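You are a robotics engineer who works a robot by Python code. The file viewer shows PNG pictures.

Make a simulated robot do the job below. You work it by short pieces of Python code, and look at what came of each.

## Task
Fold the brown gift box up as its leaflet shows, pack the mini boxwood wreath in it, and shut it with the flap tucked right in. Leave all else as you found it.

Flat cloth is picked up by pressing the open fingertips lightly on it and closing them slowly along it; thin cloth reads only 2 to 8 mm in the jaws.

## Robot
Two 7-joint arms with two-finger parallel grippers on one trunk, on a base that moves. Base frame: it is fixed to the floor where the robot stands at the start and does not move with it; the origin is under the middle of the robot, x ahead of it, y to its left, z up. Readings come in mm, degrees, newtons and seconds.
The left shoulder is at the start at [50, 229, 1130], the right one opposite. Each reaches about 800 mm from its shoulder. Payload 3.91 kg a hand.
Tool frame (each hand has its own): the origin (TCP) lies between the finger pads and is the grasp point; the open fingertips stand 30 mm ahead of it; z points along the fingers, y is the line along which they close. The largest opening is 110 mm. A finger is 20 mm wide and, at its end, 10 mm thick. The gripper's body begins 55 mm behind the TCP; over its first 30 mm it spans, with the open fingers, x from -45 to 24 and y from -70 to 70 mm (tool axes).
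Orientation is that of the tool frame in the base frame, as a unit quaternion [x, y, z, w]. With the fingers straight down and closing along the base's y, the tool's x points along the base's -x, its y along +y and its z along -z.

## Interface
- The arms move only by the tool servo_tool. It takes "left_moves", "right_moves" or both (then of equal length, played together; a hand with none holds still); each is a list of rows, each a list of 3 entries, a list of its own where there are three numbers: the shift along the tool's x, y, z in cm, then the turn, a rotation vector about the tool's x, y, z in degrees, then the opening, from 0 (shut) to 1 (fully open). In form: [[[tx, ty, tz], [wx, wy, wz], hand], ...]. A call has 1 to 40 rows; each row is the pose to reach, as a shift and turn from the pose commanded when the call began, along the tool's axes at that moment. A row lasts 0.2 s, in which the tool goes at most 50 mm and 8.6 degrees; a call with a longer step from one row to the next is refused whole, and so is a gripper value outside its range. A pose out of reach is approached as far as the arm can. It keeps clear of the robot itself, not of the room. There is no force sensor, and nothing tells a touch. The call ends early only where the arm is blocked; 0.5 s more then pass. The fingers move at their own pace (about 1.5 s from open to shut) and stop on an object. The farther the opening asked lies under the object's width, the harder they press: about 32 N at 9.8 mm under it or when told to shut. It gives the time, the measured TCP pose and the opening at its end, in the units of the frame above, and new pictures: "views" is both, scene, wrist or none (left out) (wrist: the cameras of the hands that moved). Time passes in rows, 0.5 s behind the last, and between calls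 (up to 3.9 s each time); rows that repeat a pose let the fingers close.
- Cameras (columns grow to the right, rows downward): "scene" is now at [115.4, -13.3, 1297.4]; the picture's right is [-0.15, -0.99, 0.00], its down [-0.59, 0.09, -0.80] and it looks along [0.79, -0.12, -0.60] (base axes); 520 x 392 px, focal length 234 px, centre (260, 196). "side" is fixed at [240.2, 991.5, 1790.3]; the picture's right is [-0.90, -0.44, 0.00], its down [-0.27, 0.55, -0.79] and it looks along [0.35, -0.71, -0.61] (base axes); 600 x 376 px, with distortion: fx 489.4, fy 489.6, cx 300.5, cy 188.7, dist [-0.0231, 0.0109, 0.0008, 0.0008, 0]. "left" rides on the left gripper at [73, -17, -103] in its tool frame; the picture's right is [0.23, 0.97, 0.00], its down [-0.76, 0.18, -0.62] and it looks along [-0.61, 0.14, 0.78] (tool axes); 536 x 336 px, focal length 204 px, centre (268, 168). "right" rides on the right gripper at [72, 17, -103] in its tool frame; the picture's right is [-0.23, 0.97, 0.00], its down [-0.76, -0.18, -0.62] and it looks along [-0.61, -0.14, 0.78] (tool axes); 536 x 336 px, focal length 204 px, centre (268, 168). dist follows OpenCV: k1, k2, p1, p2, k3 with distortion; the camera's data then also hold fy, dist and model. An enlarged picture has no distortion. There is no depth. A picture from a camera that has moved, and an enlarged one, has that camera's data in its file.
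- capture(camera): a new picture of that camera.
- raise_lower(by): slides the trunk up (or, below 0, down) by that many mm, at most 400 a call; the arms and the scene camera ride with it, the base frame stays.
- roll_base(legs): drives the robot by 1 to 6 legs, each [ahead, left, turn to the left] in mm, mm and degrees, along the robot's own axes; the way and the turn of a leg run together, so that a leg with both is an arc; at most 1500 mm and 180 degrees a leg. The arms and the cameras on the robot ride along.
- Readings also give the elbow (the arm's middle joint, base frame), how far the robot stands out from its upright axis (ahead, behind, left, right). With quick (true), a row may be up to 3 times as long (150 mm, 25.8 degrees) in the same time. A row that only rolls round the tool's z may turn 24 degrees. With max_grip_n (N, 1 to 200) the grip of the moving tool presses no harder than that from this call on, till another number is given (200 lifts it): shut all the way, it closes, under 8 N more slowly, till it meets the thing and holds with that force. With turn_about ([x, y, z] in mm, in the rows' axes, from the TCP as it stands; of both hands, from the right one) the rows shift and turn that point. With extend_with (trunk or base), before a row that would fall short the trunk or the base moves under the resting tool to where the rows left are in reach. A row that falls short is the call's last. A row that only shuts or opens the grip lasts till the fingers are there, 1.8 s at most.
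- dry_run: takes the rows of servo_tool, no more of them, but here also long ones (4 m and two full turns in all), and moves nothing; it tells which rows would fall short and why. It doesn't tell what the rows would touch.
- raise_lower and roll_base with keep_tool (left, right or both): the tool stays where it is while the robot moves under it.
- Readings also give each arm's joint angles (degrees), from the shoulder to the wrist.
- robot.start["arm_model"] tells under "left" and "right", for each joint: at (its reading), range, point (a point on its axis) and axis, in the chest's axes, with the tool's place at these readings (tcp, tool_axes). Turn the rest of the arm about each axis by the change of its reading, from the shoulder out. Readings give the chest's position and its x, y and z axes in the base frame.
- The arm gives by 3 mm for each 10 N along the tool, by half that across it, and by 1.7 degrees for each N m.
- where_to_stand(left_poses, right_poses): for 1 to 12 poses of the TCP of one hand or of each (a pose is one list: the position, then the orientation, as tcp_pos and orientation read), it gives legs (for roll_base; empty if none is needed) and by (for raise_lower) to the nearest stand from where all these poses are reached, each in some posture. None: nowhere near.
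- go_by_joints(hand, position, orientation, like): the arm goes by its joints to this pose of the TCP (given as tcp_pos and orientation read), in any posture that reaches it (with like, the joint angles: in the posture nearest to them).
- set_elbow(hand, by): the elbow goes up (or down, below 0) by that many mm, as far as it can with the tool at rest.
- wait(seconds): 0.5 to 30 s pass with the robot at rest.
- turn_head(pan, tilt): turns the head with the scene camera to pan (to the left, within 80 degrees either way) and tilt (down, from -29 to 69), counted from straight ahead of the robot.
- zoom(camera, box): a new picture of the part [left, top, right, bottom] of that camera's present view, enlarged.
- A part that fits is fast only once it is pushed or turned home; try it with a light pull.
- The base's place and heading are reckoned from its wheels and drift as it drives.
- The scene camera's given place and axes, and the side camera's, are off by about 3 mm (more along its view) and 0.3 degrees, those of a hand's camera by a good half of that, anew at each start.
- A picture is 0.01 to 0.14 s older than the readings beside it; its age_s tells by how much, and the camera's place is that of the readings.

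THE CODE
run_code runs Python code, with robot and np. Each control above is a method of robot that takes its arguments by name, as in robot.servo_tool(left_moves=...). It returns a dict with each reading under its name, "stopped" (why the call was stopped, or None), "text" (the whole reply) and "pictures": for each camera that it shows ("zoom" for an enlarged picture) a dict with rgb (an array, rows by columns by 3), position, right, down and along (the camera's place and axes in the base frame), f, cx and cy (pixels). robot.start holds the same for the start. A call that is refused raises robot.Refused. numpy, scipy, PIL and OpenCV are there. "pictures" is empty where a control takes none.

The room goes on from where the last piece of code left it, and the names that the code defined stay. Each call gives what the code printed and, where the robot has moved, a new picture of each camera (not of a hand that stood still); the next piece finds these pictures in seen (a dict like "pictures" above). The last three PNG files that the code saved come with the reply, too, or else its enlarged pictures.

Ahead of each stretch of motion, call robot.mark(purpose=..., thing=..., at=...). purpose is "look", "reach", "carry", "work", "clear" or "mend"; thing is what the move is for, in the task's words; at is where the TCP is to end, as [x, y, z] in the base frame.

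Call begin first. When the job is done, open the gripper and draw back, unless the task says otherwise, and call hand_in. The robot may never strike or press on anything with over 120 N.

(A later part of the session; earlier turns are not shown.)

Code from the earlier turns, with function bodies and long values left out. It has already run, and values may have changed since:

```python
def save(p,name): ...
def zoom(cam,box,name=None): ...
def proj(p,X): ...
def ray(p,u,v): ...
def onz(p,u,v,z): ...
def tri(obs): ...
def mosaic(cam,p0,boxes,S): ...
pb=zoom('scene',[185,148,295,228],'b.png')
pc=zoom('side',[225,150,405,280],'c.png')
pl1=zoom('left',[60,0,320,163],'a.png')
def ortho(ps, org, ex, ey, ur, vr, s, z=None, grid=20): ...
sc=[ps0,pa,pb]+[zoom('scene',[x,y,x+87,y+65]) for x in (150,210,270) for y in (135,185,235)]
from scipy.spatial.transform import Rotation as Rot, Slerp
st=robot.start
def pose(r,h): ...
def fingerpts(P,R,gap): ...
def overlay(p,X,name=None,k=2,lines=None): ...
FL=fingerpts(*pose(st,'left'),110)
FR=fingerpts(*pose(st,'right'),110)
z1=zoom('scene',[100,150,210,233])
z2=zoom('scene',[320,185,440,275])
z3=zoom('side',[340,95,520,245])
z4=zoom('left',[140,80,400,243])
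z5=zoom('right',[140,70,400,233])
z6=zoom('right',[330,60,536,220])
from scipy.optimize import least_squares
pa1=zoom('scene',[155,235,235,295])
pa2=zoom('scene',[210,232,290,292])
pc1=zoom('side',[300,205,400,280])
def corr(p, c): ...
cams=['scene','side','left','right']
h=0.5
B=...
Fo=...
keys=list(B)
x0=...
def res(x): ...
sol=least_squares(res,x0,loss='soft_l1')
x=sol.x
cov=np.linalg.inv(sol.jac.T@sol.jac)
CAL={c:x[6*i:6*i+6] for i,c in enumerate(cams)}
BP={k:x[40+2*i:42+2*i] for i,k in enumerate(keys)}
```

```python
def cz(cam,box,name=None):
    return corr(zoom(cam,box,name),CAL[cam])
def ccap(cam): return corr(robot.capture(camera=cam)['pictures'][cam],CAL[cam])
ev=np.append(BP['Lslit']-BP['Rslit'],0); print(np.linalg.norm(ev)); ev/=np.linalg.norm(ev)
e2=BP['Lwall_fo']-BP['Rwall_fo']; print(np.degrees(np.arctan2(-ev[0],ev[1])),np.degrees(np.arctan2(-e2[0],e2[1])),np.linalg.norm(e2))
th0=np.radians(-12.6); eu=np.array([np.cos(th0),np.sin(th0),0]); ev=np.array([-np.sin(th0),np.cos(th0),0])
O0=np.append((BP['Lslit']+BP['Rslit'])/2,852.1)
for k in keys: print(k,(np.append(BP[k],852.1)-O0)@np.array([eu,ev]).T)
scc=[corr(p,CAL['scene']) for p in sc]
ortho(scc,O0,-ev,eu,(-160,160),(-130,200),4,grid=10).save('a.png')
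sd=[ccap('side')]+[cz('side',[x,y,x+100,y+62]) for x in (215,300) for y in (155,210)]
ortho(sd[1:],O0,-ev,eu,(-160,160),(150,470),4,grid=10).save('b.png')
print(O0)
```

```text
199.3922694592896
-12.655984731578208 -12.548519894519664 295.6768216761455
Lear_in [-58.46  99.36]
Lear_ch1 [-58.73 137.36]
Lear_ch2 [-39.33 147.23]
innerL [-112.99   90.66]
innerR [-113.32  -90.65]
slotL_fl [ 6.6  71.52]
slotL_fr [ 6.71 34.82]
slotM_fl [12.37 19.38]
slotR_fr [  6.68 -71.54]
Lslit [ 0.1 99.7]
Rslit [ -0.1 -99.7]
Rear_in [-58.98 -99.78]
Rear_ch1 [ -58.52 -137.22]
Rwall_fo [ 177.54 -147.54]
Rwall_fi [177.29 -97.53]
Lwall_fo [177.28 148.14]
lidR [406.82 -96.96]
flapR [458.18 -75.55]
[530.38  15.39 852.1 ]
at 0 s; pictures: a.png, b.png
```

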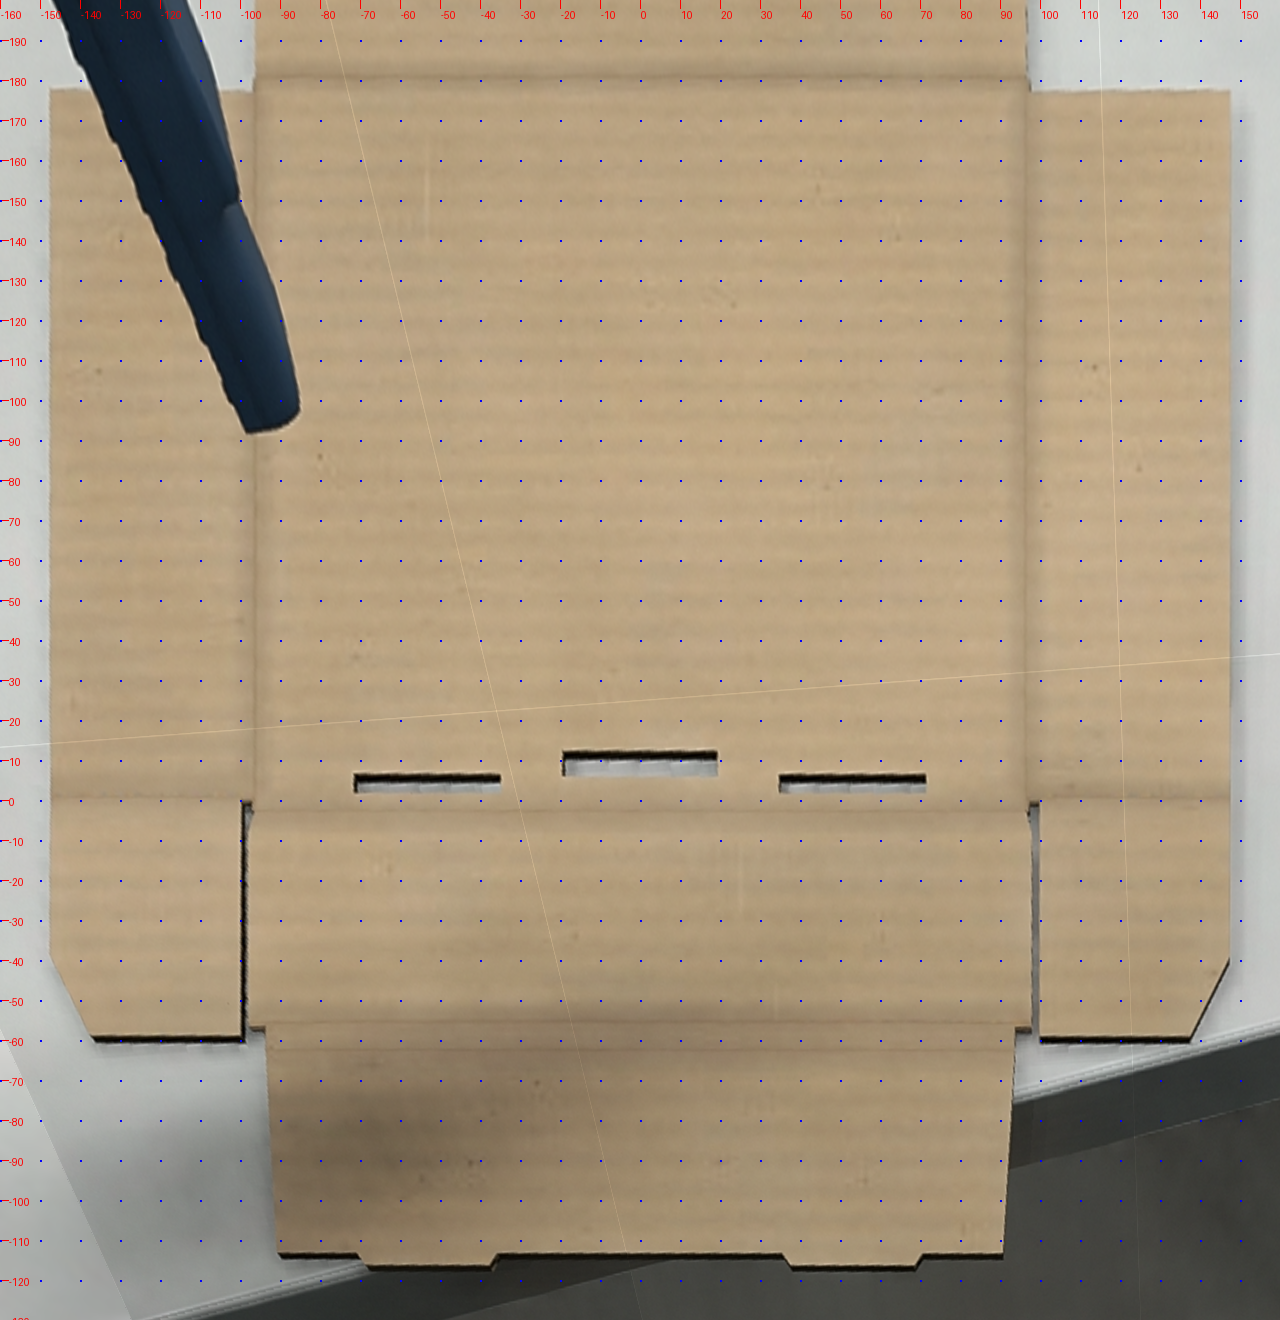

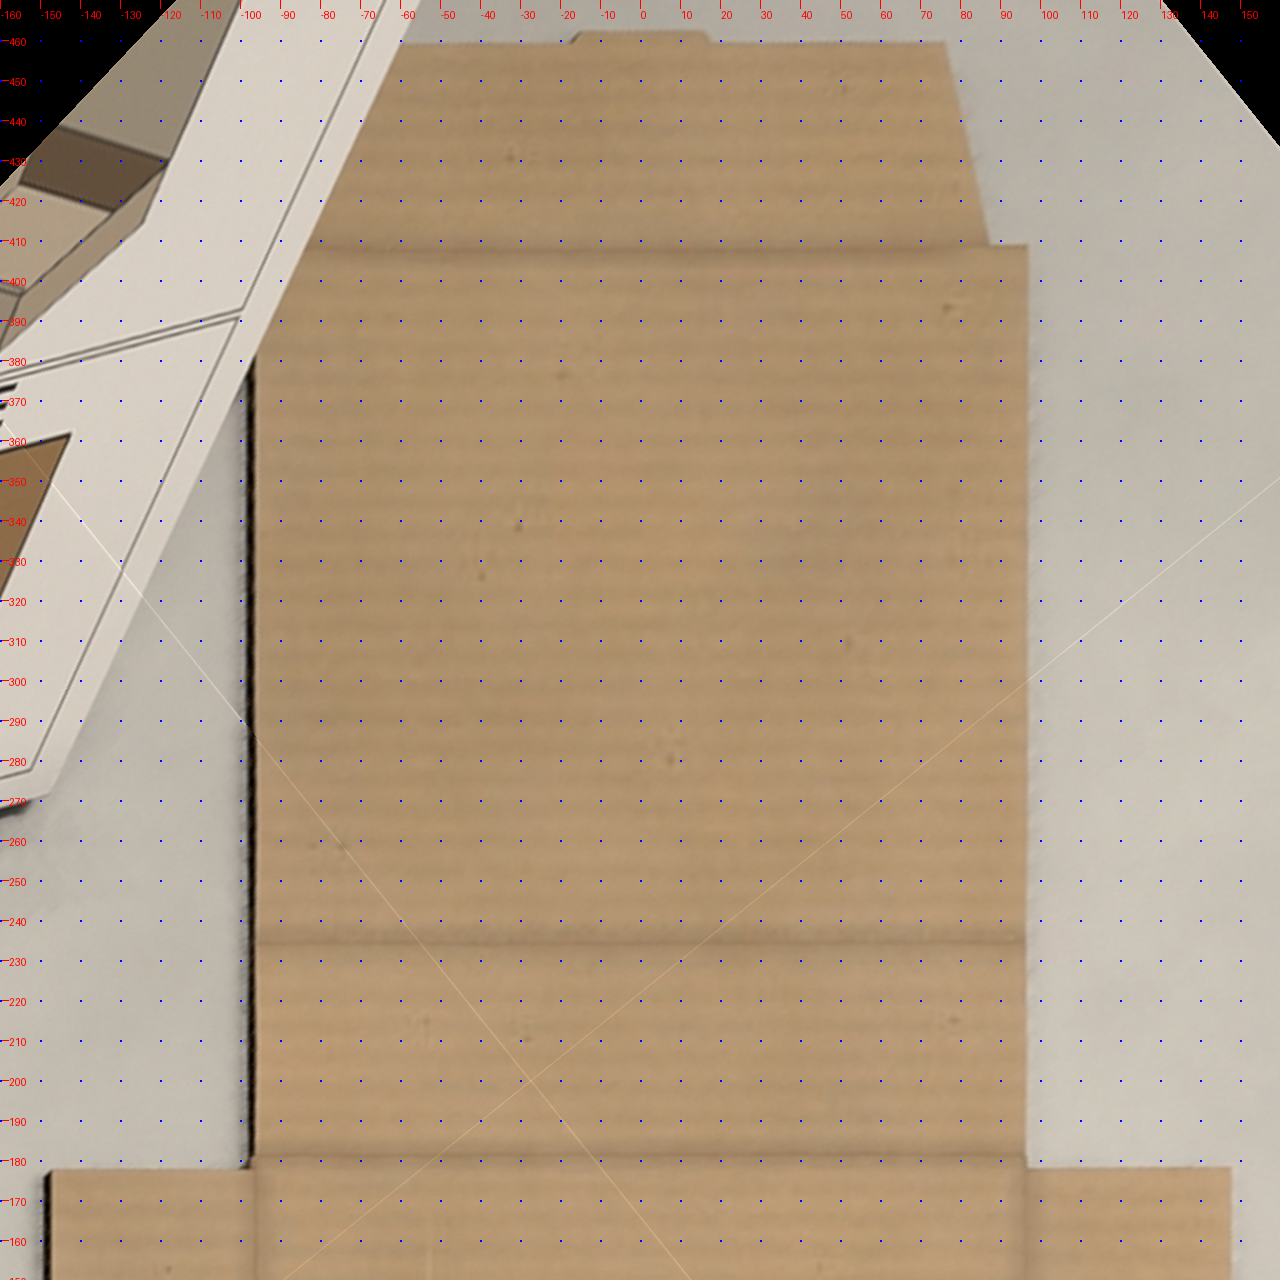

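```python
ps=ccap('scene')
t1=cz('scene',[0,230,180,340]); t2=cz('scene',[260,200,440,310])
ortho([ps,t1,t2]+scc[1:],[0,0,850],[0,-1,0],[1,0,0],(-450,550),(330,1150),1.3,grid=50).save('a.png')
w1=cz('scene',[280,135,350,187],'b.png'); w2=cz('side',[255,110,350,170],'c.png')
```

```text
at 0 s; pictures: a.png, b.png, c.png
```

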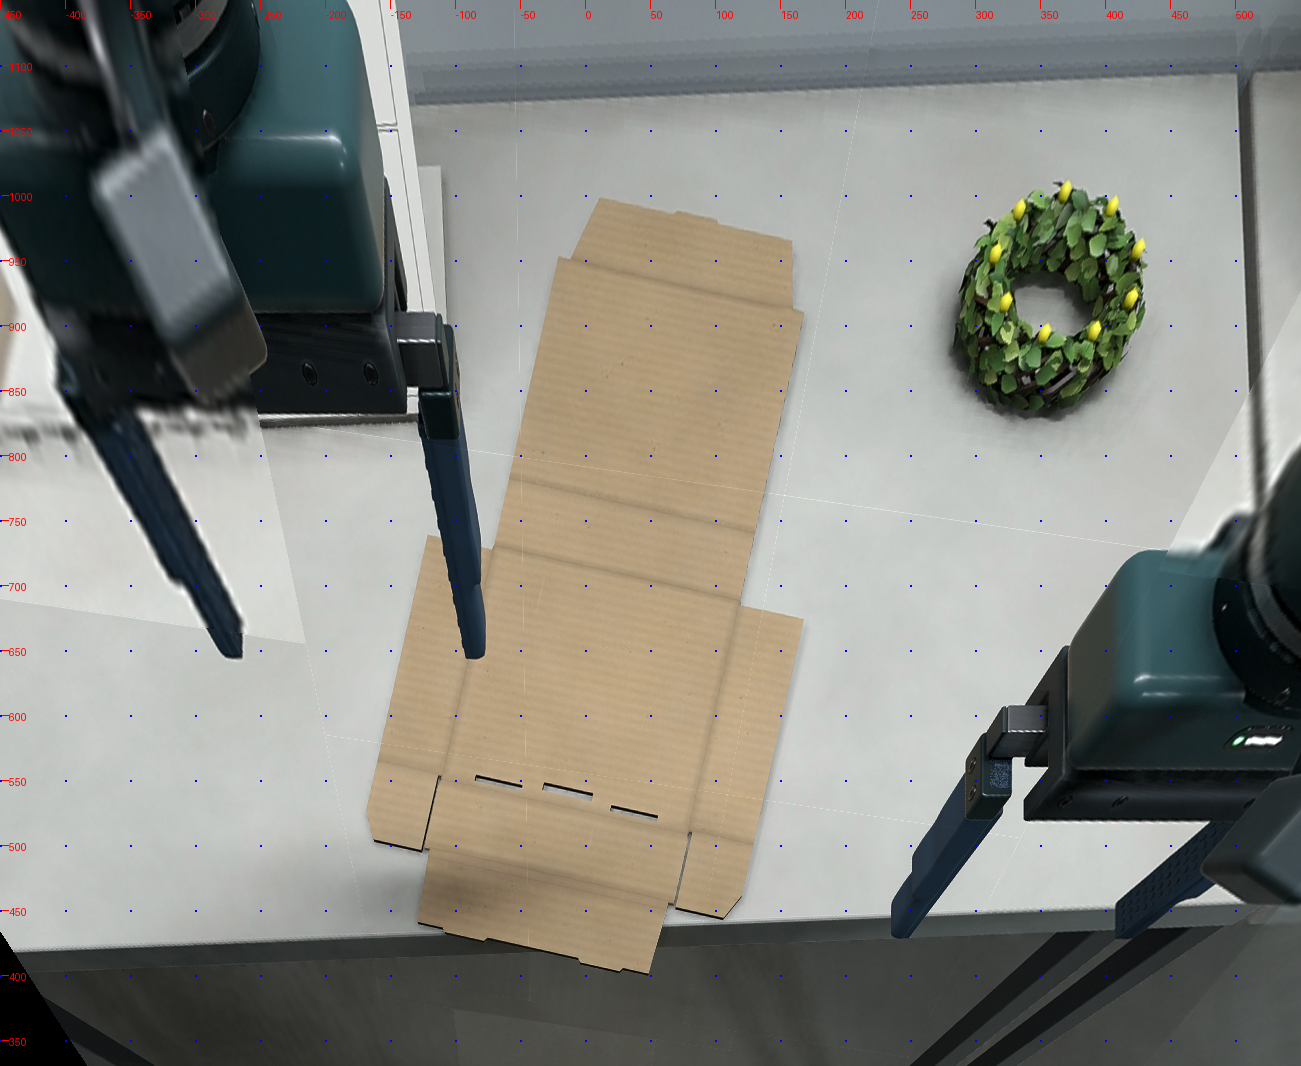

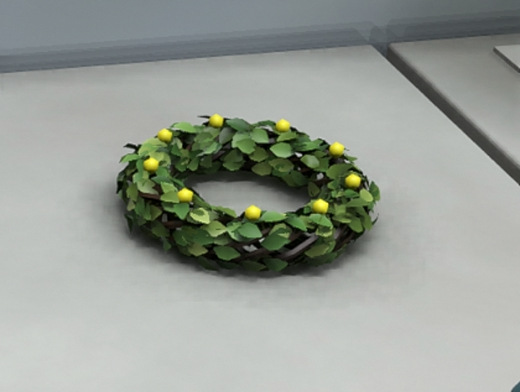

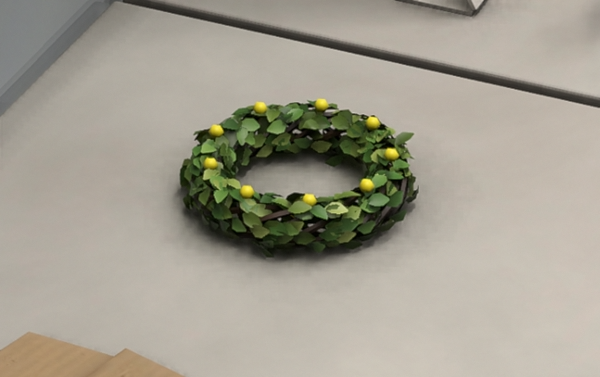

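```python
b1=np.array([[216,120],[283,125],[337,149],[353,180],[320,206],[253,212],[185,195],[151,164],[165,135]],float)
b2=np.array([[216,130],[260,107],[321,104],[373,122],[391,153],[367,185],[309,199],[247,191],[210,163]],float)
for z in (875,880,885,890):
    A=np.array([onz(w1,*q,z) for q in b1]);Bq=np.array([onz(w2,*q,z) for q in b2])
    print(z,A.mean(0),Bq.mean(0),np.linalg.norm(A-A.mean(0),axis=1).mean())
lib=r'''
import numpy as np
from scipy.spatial.transform import Rotation as Rot, Slerp
from scipy.interpolate import PchipInterpolator
AM=robot.start['arm_model']
def fk(h,q,full=False):
    m=AM[h]; R=Rot.identity(); t=np.zeros(3); pts=[]
    for i in range(7):
        a=np.array(m['axis'][i]);a/=np.linalg.norm(a); p=np.array(m['point'][i])
        pts.append(R.apply(p)+t)
        Ri=Rot.from_rotvec(a*np.radians(q[i]-m['at'][i]))
        t=t+R.apply(p-Ri.apply(p)); R=R*Ri
    P=R.apply(m['tcp'])+t; Rt=R*Rot.from_matrix(np.array(m['tool_axes']).T)
    return (P,Rt,np.array(pts)) if full else (P,Rt)
class Frame:
    def __init__(s,O,deg):
        s.O=np.array(O,float); s.deg=deg; s.R=Rot.from_euler('z',deg,degrees=True)
    def p(s,u,v=None,w=None):
        return s.O+s.R.apply(u if v is None else [u,v,w])
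    def inv(s,X): return s.R.inv().apply(np.asarray(X)-s.O)
def axes(z,x):
    z=np.array(z,float);z/=np.linalg.norm(z);x=np.array(x,float);x-=z*(x@z);x/=np.linalg.norm(x)
    return Rot.from_matrix(np.array([x,np.cross(z,x),z]).T)
SG={'left':1,'right':-1}
def ori(h,tilt,yaw=0,pitch=0):
    # camera inward, closing along u; tilt: wrist outward; pitch: wrist toward the robot; yaw about up
    s=SG[h]; R=axes([0,0,-1],[0,-s,0])
    return Rot.from_euler('z',yaw,degrees=True)*Rot.from_euler('y',-pitch,degrees=True)*Rot.from_euler('x',-s*tilt,degrees=True)*R
def W(F,pt,R,gap,at=(0,0,30)):
    # tool point `at` placed on pt of frame F
    Rw=F.R*R
    return (F.p(np.array(pt,float))-Rw.apply(at),Rw,gap)
def spline(ws,v=40,w=7,n=None,ease=True):
    # smooth path through poses ws (ws[0] = start); v mm/row, w deg/row at most
    P=np.array([a[0] for a in ws]);G=np.array([a[2] for a in ws],float)
    Q=np.array([a[1].as_quat() for a in ws])
    for i in range(1,len(Q)):
        if Q[i]@Q[i-1]<0:Q[i]*=-1
    vs=np.broadcast_to(v,len(ws)-1)
    d=[max(np.linalg.norm(P[i+1]-P[i])/vs[i],np.degrees((ws[i+1][1]*ws[i][1].inv()).magnitude())/w,abs(G[i+1]-G[i])/15,0.05) for i in range(len(ws)-1)]
    T=np.concatenate([[0],np.cumsum(d)])
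    f=PchipInterpolator(T,np.hstack([P,Q,G[:,None]]))
    N=n or int(np.ceil(T[-1]+(1 if ease else 0)))
    while True:
        t=np.arange(0,N+1)/N
        if ease and N>3:
            sp=np.ones(N); sp[0]=sp[-1]=0.5; t=np.concatenate([[0],np.cumsum(sp)])/sp.sum()
        Y=f(t*T[-1]); out=[(y[:3],Rot.from_quat(y[3:7]),float(y[7])) for y in Y]
        ok=all(np.linalg.norm(out[i+1][0]-out[i][0])<49 and np.degrees((out[i+1][1]*out[i][1].inv()).magnitude())<8.4 for i in range(N))
        if ok: return out[1:]
        N+=1
def rows(c,path):
    P,R=c[0],c[1]
    return [[list(map(float,R.inv().apply(a[0]-P)/10)),list(map(float,np.degrees((R.inv()*a[1]).as_rotvec()))),float(np.clip(a[2]/110,0,1))] for a in path]
def pad(L,Rr):
    n=max(len(L or []),len(Rr or []))
    if L: L=L+[L[-1]]*(n-len(L))
    if Rr: Rr=Rr+[Rr[-1]]*(n-len(Rr))
    return L,Rr,n
def dry(left=None,right=None):
    L,Rr,n=pad(left,right); idx=list(range(n)) if n<=40 else sorted(set(np.linspace(0,n-1,40).round().astype(int)))
    kw={}
    if L: kw['left_moves']=rows(CMD['left'],[L[i] for i in idx])
    if Rr: kw['right_moves']=rows(CMD['right'],[Rr[i] for i in idx])
    r=robot.dry_run(**kw); print('DRY',n,'rows:',r['text']); return r
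def report(r):
    for h in ('left','right'):
        P,R=pose(r,h); c=CMD[h]
        print(h,'tcp',P,'err',P-c[0],'rot err',np.degrees((R*c[1].inv()).as_rotvec()),'gap',r[h+'_finger_gap'],'q',r[h+'_joint angles'],'elbow',r[h+'_elbow'])
    print('t',r['time'],'stopped',r['stopped'],'chest',r['chest position'])
def go(left=None,right=None,quiet=False,**kw):
    global last
    L,Rr,n=pad(left,right)
    for i in range(0,n,40):
        k=dict(kw)
        if L: k['left_moves']=rows(CMD['left'],L[i:i+40])
        if Rr: k['right_moves']=rows(CMD['right'],Rr[i:i+40])
        last=r=robot.servo_tool(**k)
        if L: CMD['left']=L[i:i+40][-1]
        if Rr: CMD['right']=Rr[i:i+40][-1]
        if r['stopped']:
            print(r['text']); report(r); raise RuntimeError('stopped')
    if not quiet: report(r)
    return r
def mark(purpose,thing,wp): robot.mark(purpose=purpose,thing=thing,at=[round(float(a),1) for a in wp[0]])
'''
exec(lib)
CMD={h:(*pose(st,h),110.) for h in ('left','right')}
F0=Frame([O0[0],O0[1],852.1],-12.6)
F1=Frame([435.6+0.4-34,-10,852.1],2.17)
def hold(F,h,u,v,tilt,dz,gap=60): return W(F,[u,v,dz],ori(h,tilt),gap,at=(-9.5,0,30))
Lp=spline([CMD['left'],hold(F0,'left',70,0,25,60),hold(F0,'left',70,0,25,8)])
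Ld=spline([Lp[-1],hold(F1,'left',70,0,25,0)])
Rp=spline([CMD['right'],W(F1,[14,-190,-5],ori('right',45),0)])
dry(left=Lp+Ld,right=Rp)
for h in ('left','right'): print(fk(h,st[h+'_joint angles'])[0]+st['chest position'])
```

```text
875 [ 901.9 -351.2  875. ] [ 897.05 -355.55  875.  ] 52.78796205691228
880 [ 892.64 -347.22  880.  ] [ 893.47 -348.21  880.  ] 52.16517508179569
885 [ 883.38 -343.25  885.  ] [ 889.89 -340.86  885.  ] 51.54238810667908
890 [ 874.12 -339.27  890.  ] [ 886.31 -333.52  890.  ] 50.91960113156248
DRY 25 rows: every row is in reach
[ 466.05  110.68 1039.  ]
[ 342.67 -234.64 1016.18]
at 0 s; pictures: scene, side
```

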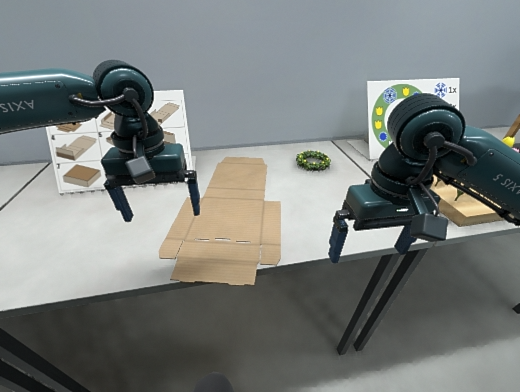

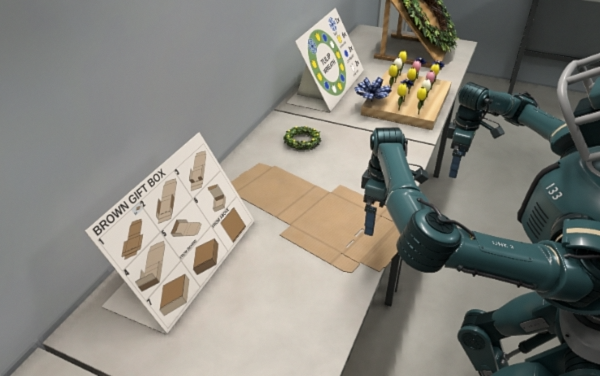

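```python
end=hold(F0,'left',70,0,25,-2.5)
Lp=spline([CMD['left'],hold(F0,'left',70,0,25,45),hold(F0,'left',70,0,25,8),end],v=[40,20,6])
mark('reach','brown gift box',end)
r=go(left=Lp)
```

```text
left tcp [598.7   3.8 884.3] err [-0.88 -0.29  3.5 ] rot err [ 0.1  -0.05  0.05] gap 60.4 q [85.5, 4.1, -98.9, 38.0, -61.2, 72.8, -74.4] elbow [360.6, 234.0, 1103.4]
right tcp [ 344.9 -233.8 1015.4] err [0.5 0.3 0.2] rot err [0. 0. 0.] gap 110.1 q [68.6, 56.5, -48.8, 128.1, -85.1, 115.1, -111.6] elbow [225.5, -479.4, 1074.4]
t 4.8 stopped None chest [-0.5, 0.8, 1130.2]
at 5 s; pictures: scene, left, side
```

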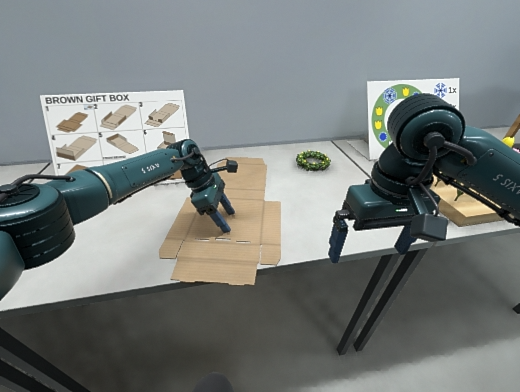

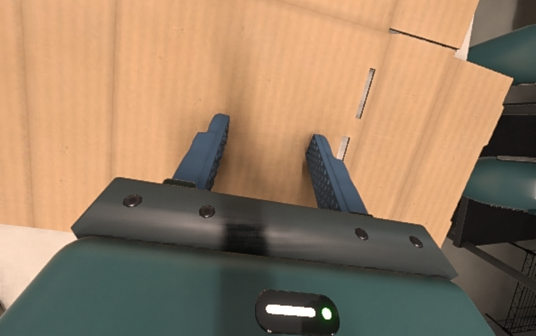

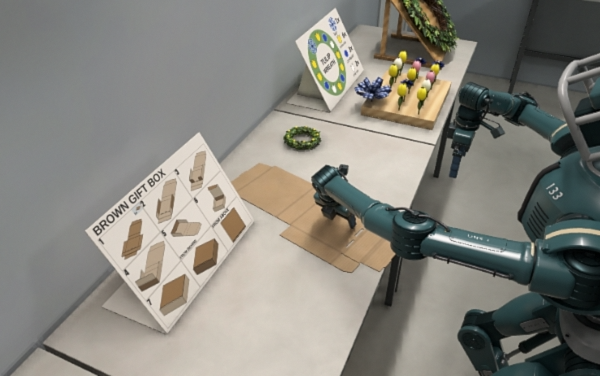

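```python
end=hold(F1,'left',70,0,25,-2)
Ld=spline([CMD['left'],end],v=12,w=2,n=14)
Rp=spline([CMD['right'],W(F1,[12,-200,50],ori('right',35),25),W(F1,[14,-180,-2],ori('right',45),0)],v=[30,15],n=15)
mark('work','brown gift box',end)
r=go(left=Ld,right=Rp)
ps=ccap('scene')
scc=[ps]+[cz('scene',[x,y,x+110,y+83]) for x in (130,220) for y in (170,240,305)]
ortho(scc,F1.O,F1.R.apply([0,-1,0]),F1.R.apply([1,0,0]),(-200,220),(-130,200),3,grid=10).save('a.png')
```

```text
left tcp [472.3  -2.  884.4] err [0.5  1.28 3.1 ] rot err [-0.42 -0.   -0.26] gap 60.5 q [96.7, 22.7, -112.4, 92.1, -72.0, 46.8, -27.4] elbow [343.6, 332.4, 1156.3]
right tcp [ 420.8 -211.9  870.2] err [-2.81 -1.36 -1.11] rot err [-0.26  0.18 -0.08] gap 0.0 q [52.3, 64.6, -65.2, 102.3, -65.4, 62.6, -69.6] elbow [174.3, -500.7, 1044.8]
t 9.9 stopped None chest [-0.5, -0.5, 1129.2]
at 10 s; pictures: scene, right, left, side, a.png
```

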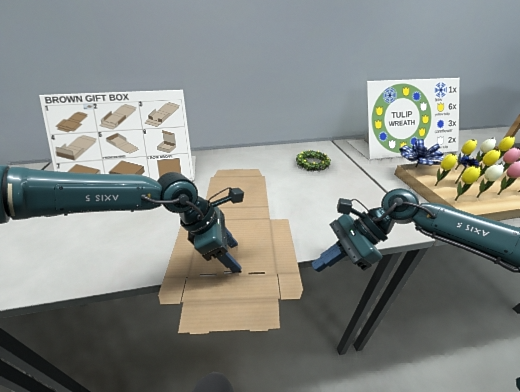

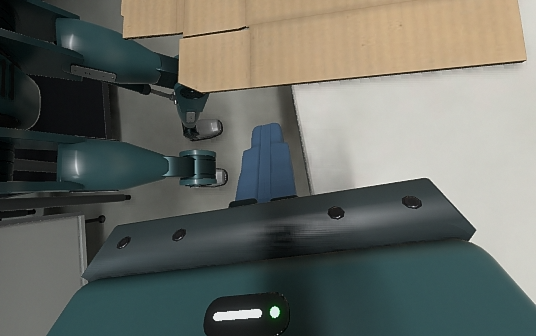

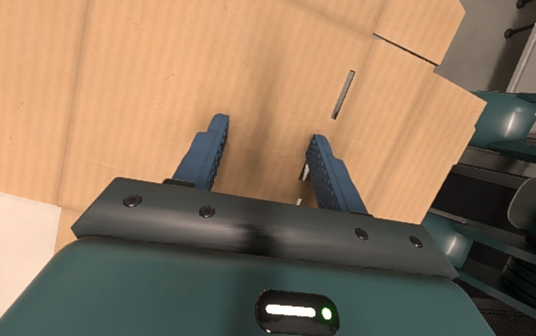

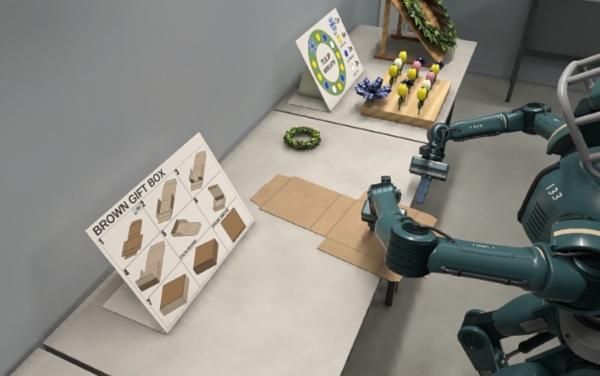

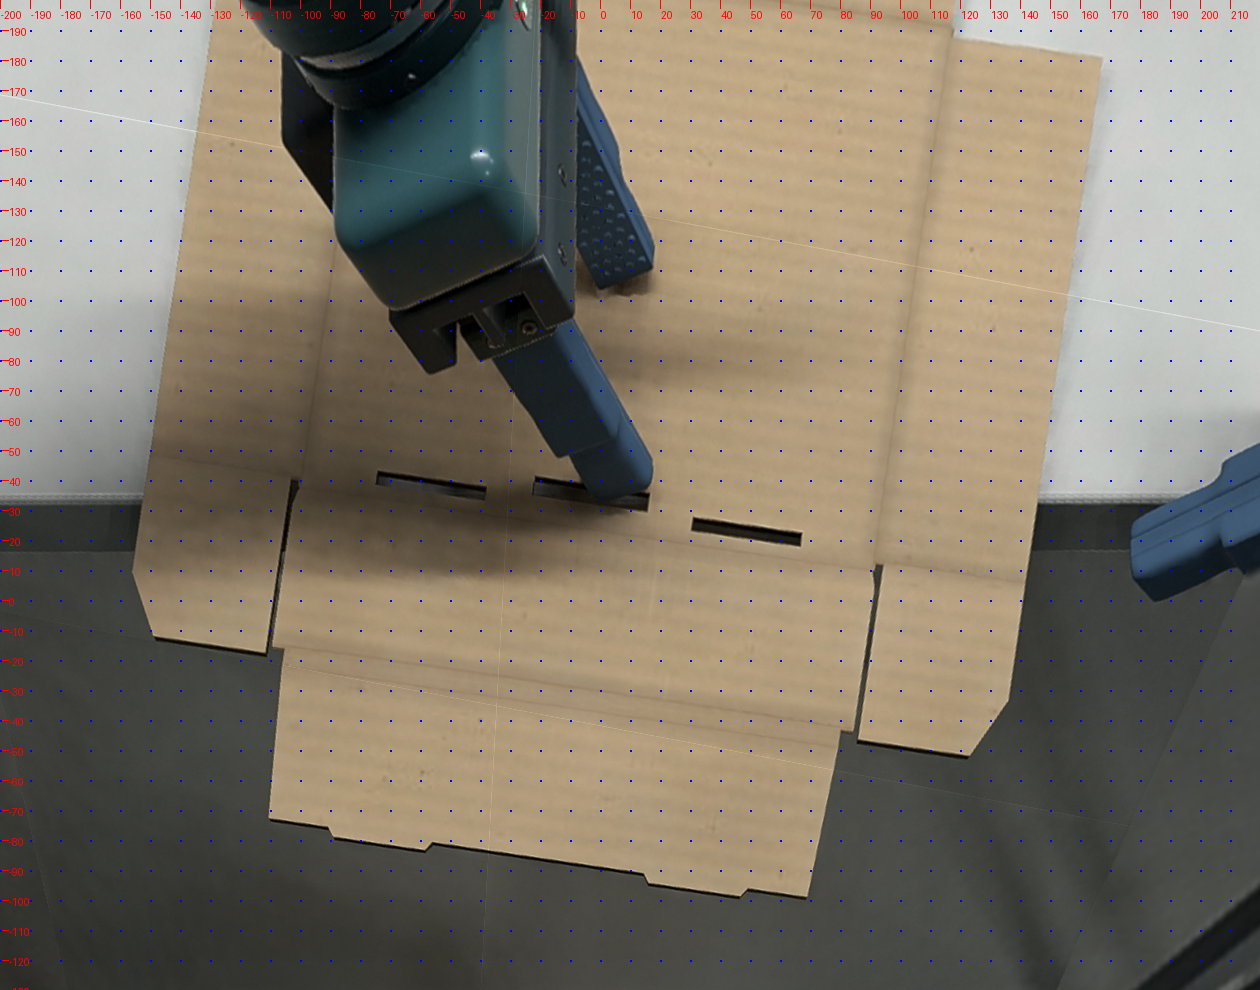

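```python
lib2=r'''
def box_model(a):
    # a: dict of fold angles; returns dict name -> polygon (box frame, mid-plane at w=-1)
    g=lambda k:a.get(k,0.)
    out={}
    def hinge(T,pt,ax,ang):
        R=Rot.from_rotvec(np.array(ax,float)*np.radians(ang)); pt=np.array([*pt,-1.])
        return lambda X:T(R.apply(X-pt)+pt)
    def poly(T,P): return T(np.array([[u,v,-1.] for u,v in P+[P[0]]]))
    I=lambda X:X
    out['base']=poly(I,[(-2.5,-96.5),(-2.5,96.5),(181,96.5),(181,-96.5)])
    for n,s in (('L',1),('R',-1)):
        T=hinge(I,(0,s*96.5),(s,0,0),g('wall'+n))
        out['wall'+n]=poly(T,[(0,s*96.5),(0,s*147.7),(177.5,s*147.7),(177.5,s*96.5)])
        T2=hinge(T,(0,0),(0,1,0),g('ear'+n))
        out['ear'+n]=poly(T2,[(0,s*99.7),(-58.7,s*99.7),(-58.7,s*137.3),(-39.3,s*147.7),(0,s*147.7)])
        out['slot'+n]=poly(I,[(2,s*34.8),(6.7,s*34.8),(6.7,s*71.5),(2,s*71.5)])
    out['slotM']=poly(I,[(6.3,-19.4),(12.4,-19.4),(12.4,19.4),(6.3,19.4)])
    T=hinge(I,(-2.5,0),(0,1,0),g('front')); out['front']=poly(T,[(-2.5,-97.7),(-55.3,-97.7),(-55.3,97.7),(-2.5,97.7)])
    T=hinge(T,(-55.3,0),(0,1,0),g('b1')); out['bridge']=poly(T,[(-55.3,-93.7),(-62.2,-93.5),(-62.2,93.5),(-55.3,93.7)])
    T=hinge(T,(-62.2,0),(0,1,0),g('b2')); out['inner']=poly(T,[(-62.2,-93.5),(-113,-90.6),(-113,-70.5),(-116,-68.5),(-116,-37.5),(-113,-35.5),(-113,35.5),(-116,37.5),(-116,68.5),(-113,70.5),(-113,90.6),(-62.2,93.5)])
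    T=hinge(I,(181,0),(0,-1,0),g('back')); out['back']=poly(T,[(181,-96.5),(234.3,-96.5),(234.3,96.5),(181,96.5)])
    T=hinge(T,(234.3,0),(0,-1,0),g('lid')); out['lid']=poly(T,[(234.3,-96.8),(408,-96.8),(408,96.8),(234.3,96.8)])
    T=hinge(T,(408,0),(0,-1,0),g('flap')); out['flap']=poly(T,[(408,-87),(459,-76),(459,-17.5),(462,-15.5),(462,15.5),(459,17.5),(459,76),(408,87)])
    return out
def show(p,F,a,name,k=2,only=None,extra=None):
    m=box_model(a); return overlay(p,extra,name,k,[F.p(v) for n,v in m.items() if only is None or n in only])
def aim(cam,X,half):
    # enlarged picture around base point X, half = half width in mm
    p=robot.capture(camera=cam)['pictures'][cam]; H,Wd=p['rgb'].shape[:2]
    u,v=proj(p,X)[0]; d=(np.asarray(X)-p['position'])@p['along']; hw=min(half*p['f']/d,Wd/2); hh=hw*H/Wd
    u=np.clip(u,hw,Wd-hw); v=np.clip(v,hh,H-hh)
    return cz(cam,[int(u-hw),int(v-hh),int(u+hw),int(v+hh)])
def fit(obs,F,a,free,pose_free=True):
    # obs: (pic, part, vertex index, u, v) in 1x pixels
    def mk(x):
        F2=Frame(F.O+[x[0],x[1],0],F.deg+x[2]); b=dict(a); b.update(dict(zip(free,x[3:]))); return F2,b
    def rs(x):
        F2,b=mk(x); m=box_model(b)
        o=[(proj(p,F2.p(m[n][i]))[0]-[u,v])*((F2.p(m[n][i])-p['position'])@p['along'])/p['f'] for p,n,i,u,v in obs]
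        return np.concatenate(o+[np.array(x[:3])*(0.001 if pose_free else 100)])
    s=least_squares(rs,[0,0,0]+[a.get(k,0.) for k in free],loss='soft_l1'); F2,b=mk(s.x)
    print('fit O',F2.O,'deg',round(F2.deg,2),{k:round(b[k],1) for k in free},'res mm',np.linalg.norm(s.fun[:-3].reshape(-1,2),axis=1))
    return F2,b
def campose(h):
    # tool pose from the hand camera's present place
    p=robot.capture(camera=h)['pictures'][h]; p0=robot.start['pictures'][h]; P0,R0=pose(robot.start,h)
    M=lambda p:Rot.from_matrix(np.array([p['right'],p['down'],p['along']],float).T)
    D=M(p)*M(p0).inv(); return np.array(p['position'])+D.apply(P0-np.array(p0['position'])),D*R0
'''
exec(lib2)
F2=Frame(F1.p(26,4.35,0),F1.deg-8.25); A={}
pr=cz('right',[140,0,400,163]); show(pr,F2,A,'a.png')
pl=cz('left',[250,0,510,163]); show(pl,F2,A,'b.png')
for h in ('left','right'): print(campose(h)[0]-CMD[h][0])
print(robot.capture(camera='right').keys())
cz('scene',[35,85,200,185],'c.png');
```

```text
[0.36 0.12 3.32]
[-0.02 -4.06 -1.75]
dict_keys(['stopped', 'text', 'taken', 'pictures'])
at 10 s; pictures: a.png, b.png, c.png
```

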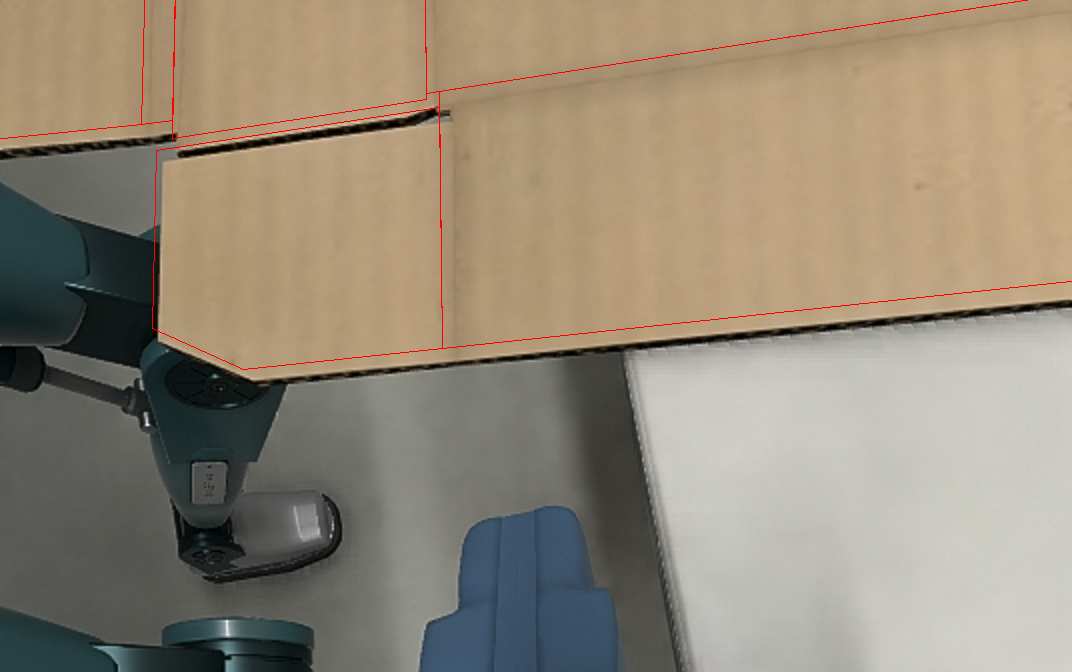

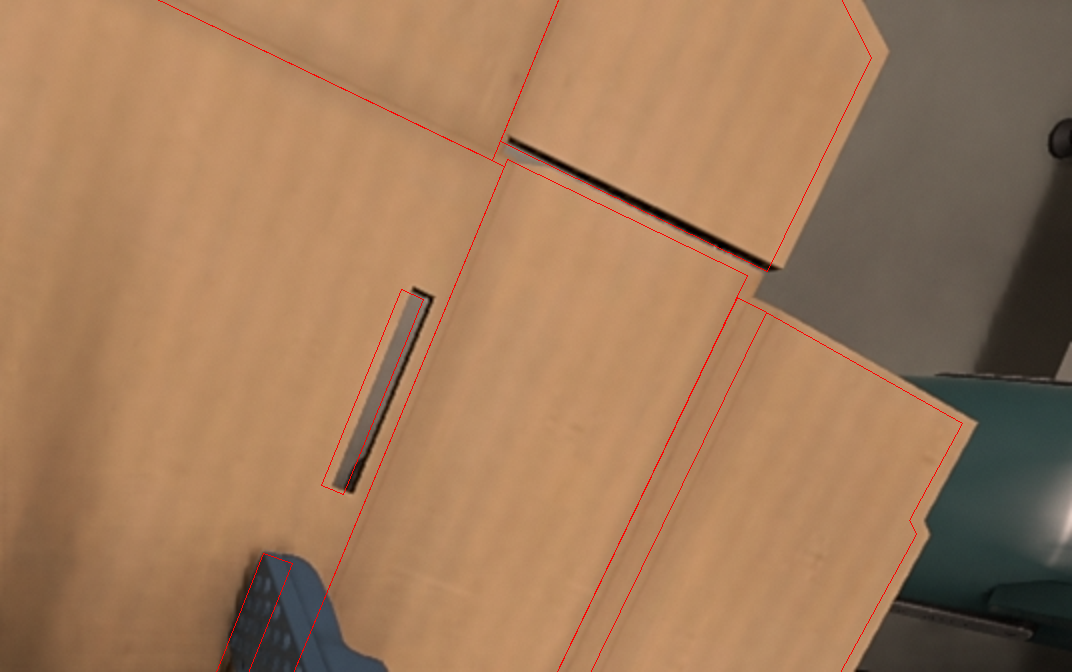

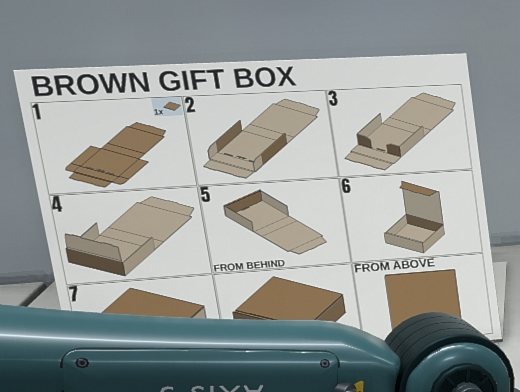

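```python
r=robot.wait(seconds=0.5); report(r); print(r['text'])
for h in ('left','right'):
    for rr,p in ((st,st['pictures'][h]),(r,robot.capture(camera=h)['pictures'][h])):
        P,R=pose(rr,h); print(h,R.inv().apply(p['position']-P),R.inv().apply(p['along'])*100,R.inv().apply(p['right'])*100)
    P,R=fk(h,r[h+'_joint angles']); print('fk',P+r['chest position']-pose(r,h)[0])
```

```text
left tcp [472.3  -2.  884.4] err [0.5  1.28 3.1 ] rot err [-0.42 -0.   -0.26] gap 60.5 q [96.7, 22.7, -112.4, 92.1, -72.0, 46.8, -27.4] elbow [343.6, 332.4, 1156.3]
right tcp [ 420.9 -212.3  870.3] err [-2.71 -1.76 -1.01] rot err [-0.21  0.14 -0.18] gap 0.0 q [52.2, 64.7, -65.2, 102.3, -65.4, 62.6, -69.6] elbow [174.3, -500.7, 1044.8]
t 10.4 stopped None chest [-0.6, -0.5, 1129.2]
time: 10.4
left_tcp_pos: [472.3, -2.0, 884.4]
left_orientation: [0.701, -0.678, 0.158, 0.153]
left_finger_gap: 60.5
left_joint angles: [96.7, 22.7, -112.4, 92.1, -72.0, 46.8, -27.4]
left_elbow: [343.6, 332.4, 1156.3]
right_tcp_pos: [420.9, -212.3, 870.3]
right_orientation: [0.643, 0.665, 0.264, -0.275]
right_finger_gap: 0.0
right_joint angles: [52.2, 64.7, -65.2, 102.3, -65.4, 62.6, -69.6]
right_elbow: [174.3, -500.7, 1044.8]
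trunk travel left (down, up): [-350.0, 153.0]
robot x, y, heading: [-2.5, -3.8, 0.0]
stands out: [528.0, 295.0, 400.0, 569.0]
chest position: [-0.6, -0.5, 1129.2]
chest axes: [[1.0, 0.0, 0.0003], [0.0, 1.0, 0.0], [-0.0003, 0.0, 1.0]]
head pan, tilt: [-8.8, 36.7]
left [  72.82  -16.95 -104.75] [-60.55  14.24  78.3 ] [22.72 97.39 -0.14]
left [  73.88  -16.65 -104.51] [-60.55  14.14  78.32] [22.7  97.39 -0.03]
fk [-0.13 -1.23 -0.49]
right [  74.19   15.61 -103.04] [-60.35 -14.45  78.41] [-22.85  97.35   0.37]
right [  72.17   18.02 -104.41] [-60.61 -14.28  78.25] [-22.86  97.35   0.05]
fk [ 0.6  -0.56 -0.05]
at 10 s; pictures: scene, side
```

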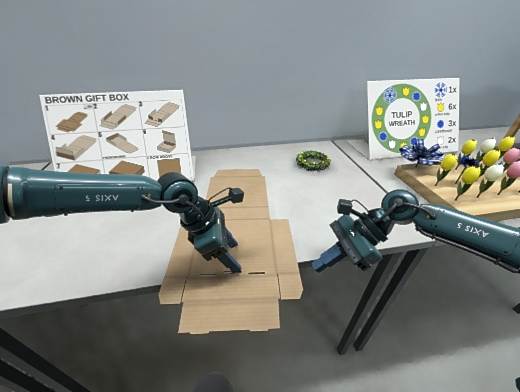

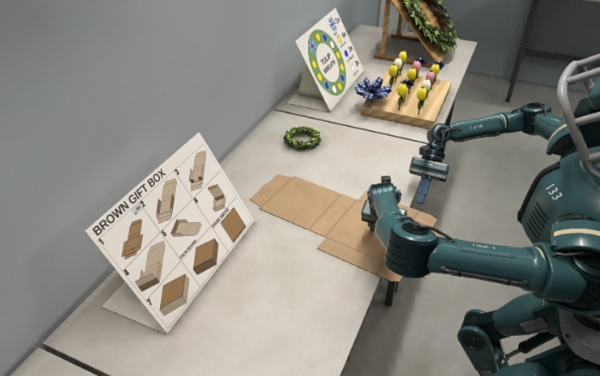

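```python
lib3=r'''
TC={}
for h in ('left','right'):
    p=corr(st['pictures'][h],CAL[h]); P,R=pose(st,h)
    TC[h]=[R.inv().apply(np.asarray(p['position'])-P)]+[R.inv().apply(p[k]) for k in ('right','down','along')]
NOM={'left':np.array([73.2,-16.9,-104.0]),'right':np.array([72.8,16.9,-103.6])}
def est(h,r=None):
    r=r or last; P,R=pose(r,h); P2,R2=fk(h,r[h+'_joint angles'])
    C=Rot.from_matrix(np.array(r['chest axes']).T); P2=C.apply(P2)+r['chest position']
    P3=np.asarray(robot.capture(camera=h)['pictures'][h]['position'])-R.apply(NOM[h])
    return 0.45*P+0.2*P2+0.35*P3,R
def sync(h,g=0.6):
    P,R=est(h); c=CMD[h]; d=(R*c[1].inv()).as_rotvec()
    CMD[h]=(c[0]+g*(P-c[0]),Rot.from_rotvec(d*g)*c[1],c[2]); print('sync',h,P-c[0],np.degrees(d))
def hz(h,box=None,name=None,ps=None):
    p=dict(zoom(h,box,name) if box else robot.capture(camera=h)['pictures'][h]); P,R=(ps or est(h))[:2]
    p['position']=P+R.apply(TC[h][0]); p['right'],p['down'],p['along']=[R.apply(a) for a in TC[h][1:]]
    return p
'''
exec(lib3); last=r
sync('right',0.8)
pr=hz('right',[140,0,400,163],ps=CMD['right']); show(pr,F2,A,'a.png')
pl=hz('left',[250,0,510,163]); show(pl,F2,A,'b.png')
```

```text
sync right [-2.17 -2.22 -0.95] [-0.21  0.14 -0.18]
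at 10 s; pictures: a.png, b.png
```

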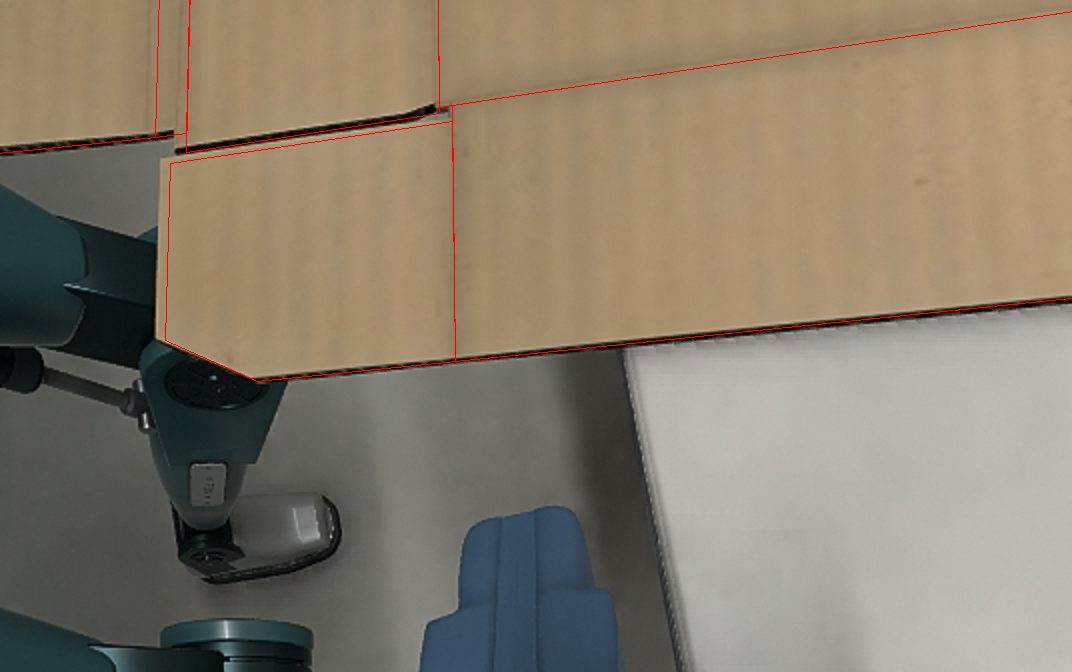

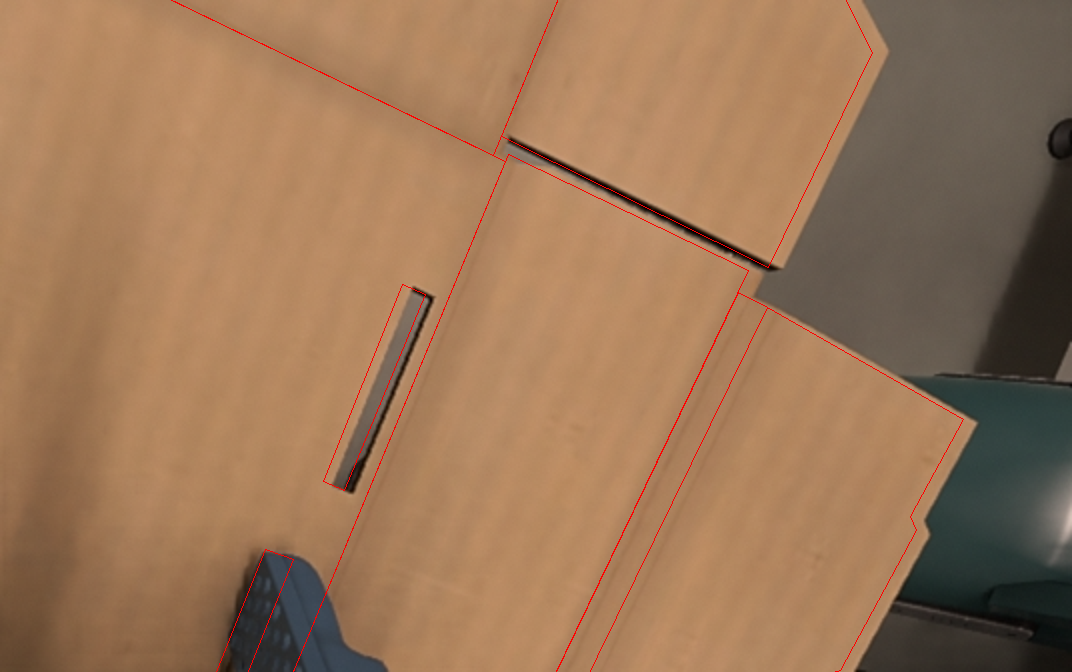

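```python
print(F2.inv(onz(pr,625/2,352/2,850)))
def wallpush(F,h,th,u,tilt=45,off=0.,rad=39.2):
    s=SG[h]; t=np.radians(th); d=np.array([np.cos(t),np.sin(t)]); n=np.array([np.sin(t),-np.cos(t)])
    if th<=90-tilt: q=51.2*d+(1+off)*n; at=(9.5,0,30-(51.2-rad))
    elif th<=180-tilt: q=rad*d+(1+off)*n; at=(9.5,0,30)
    else: q=(rad-19)*d+(1+off)*n; at=(-9.5,0,30)
    return W(F,[u,s*(96.5+q[0]),-1+q[1]],ori(h,tilt),0,at=at)
Rp=spline([CMD['right'],wallpush(F2,'right',0,11,off=5)],v=14)+[wallpush(F2,'right',t,11) for t in (0,6,14,24,34,45,56,65)]
Lp=spline([CMD['left'],hold(F1,'left',70,0,25,-3.5)],n=3)
dry(left=Lp,right=Rp+[wallpush(F2,'right',t,11) for t in (80,100,120,135)])
mark('work','brown gift box: right side wall',Rp[-1])
r=go(left=Lp,right=Rp)
show(aim('scene',F2.p(40,-60,20),160),F2,{'wallR':65},'a.png')
```

```text
[  31.16 -148.62   -2.1 ]
DRY 17 rows: every row is in reach
left tcp [472.   -2.2 884.6] err [0.2  1.08 4.8 ] rot err [-0.08 -0.17 -0.31] gap 60.3 q [96.9, 22.6, -112.6, 92.3, -72.2, 46.9, -27.2] elbow [345.1, 332.7, 1157.0]
right tcp [ 423.7 -148.2  902. ] err [-0.02 -1.26  1.3 ] rot err [-0.32  0.14  0.08] gap 0.0 q [56.3, 60.6, -66.3, 111.8, -76.7, 55.5, -45.8] elbow [195.8, -490.2, 1043.9]
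t 13.5 stopped None chest [-0.7, -0.7, 1129.2]
at 13 s; pictures: scene, right, side, a.png
```

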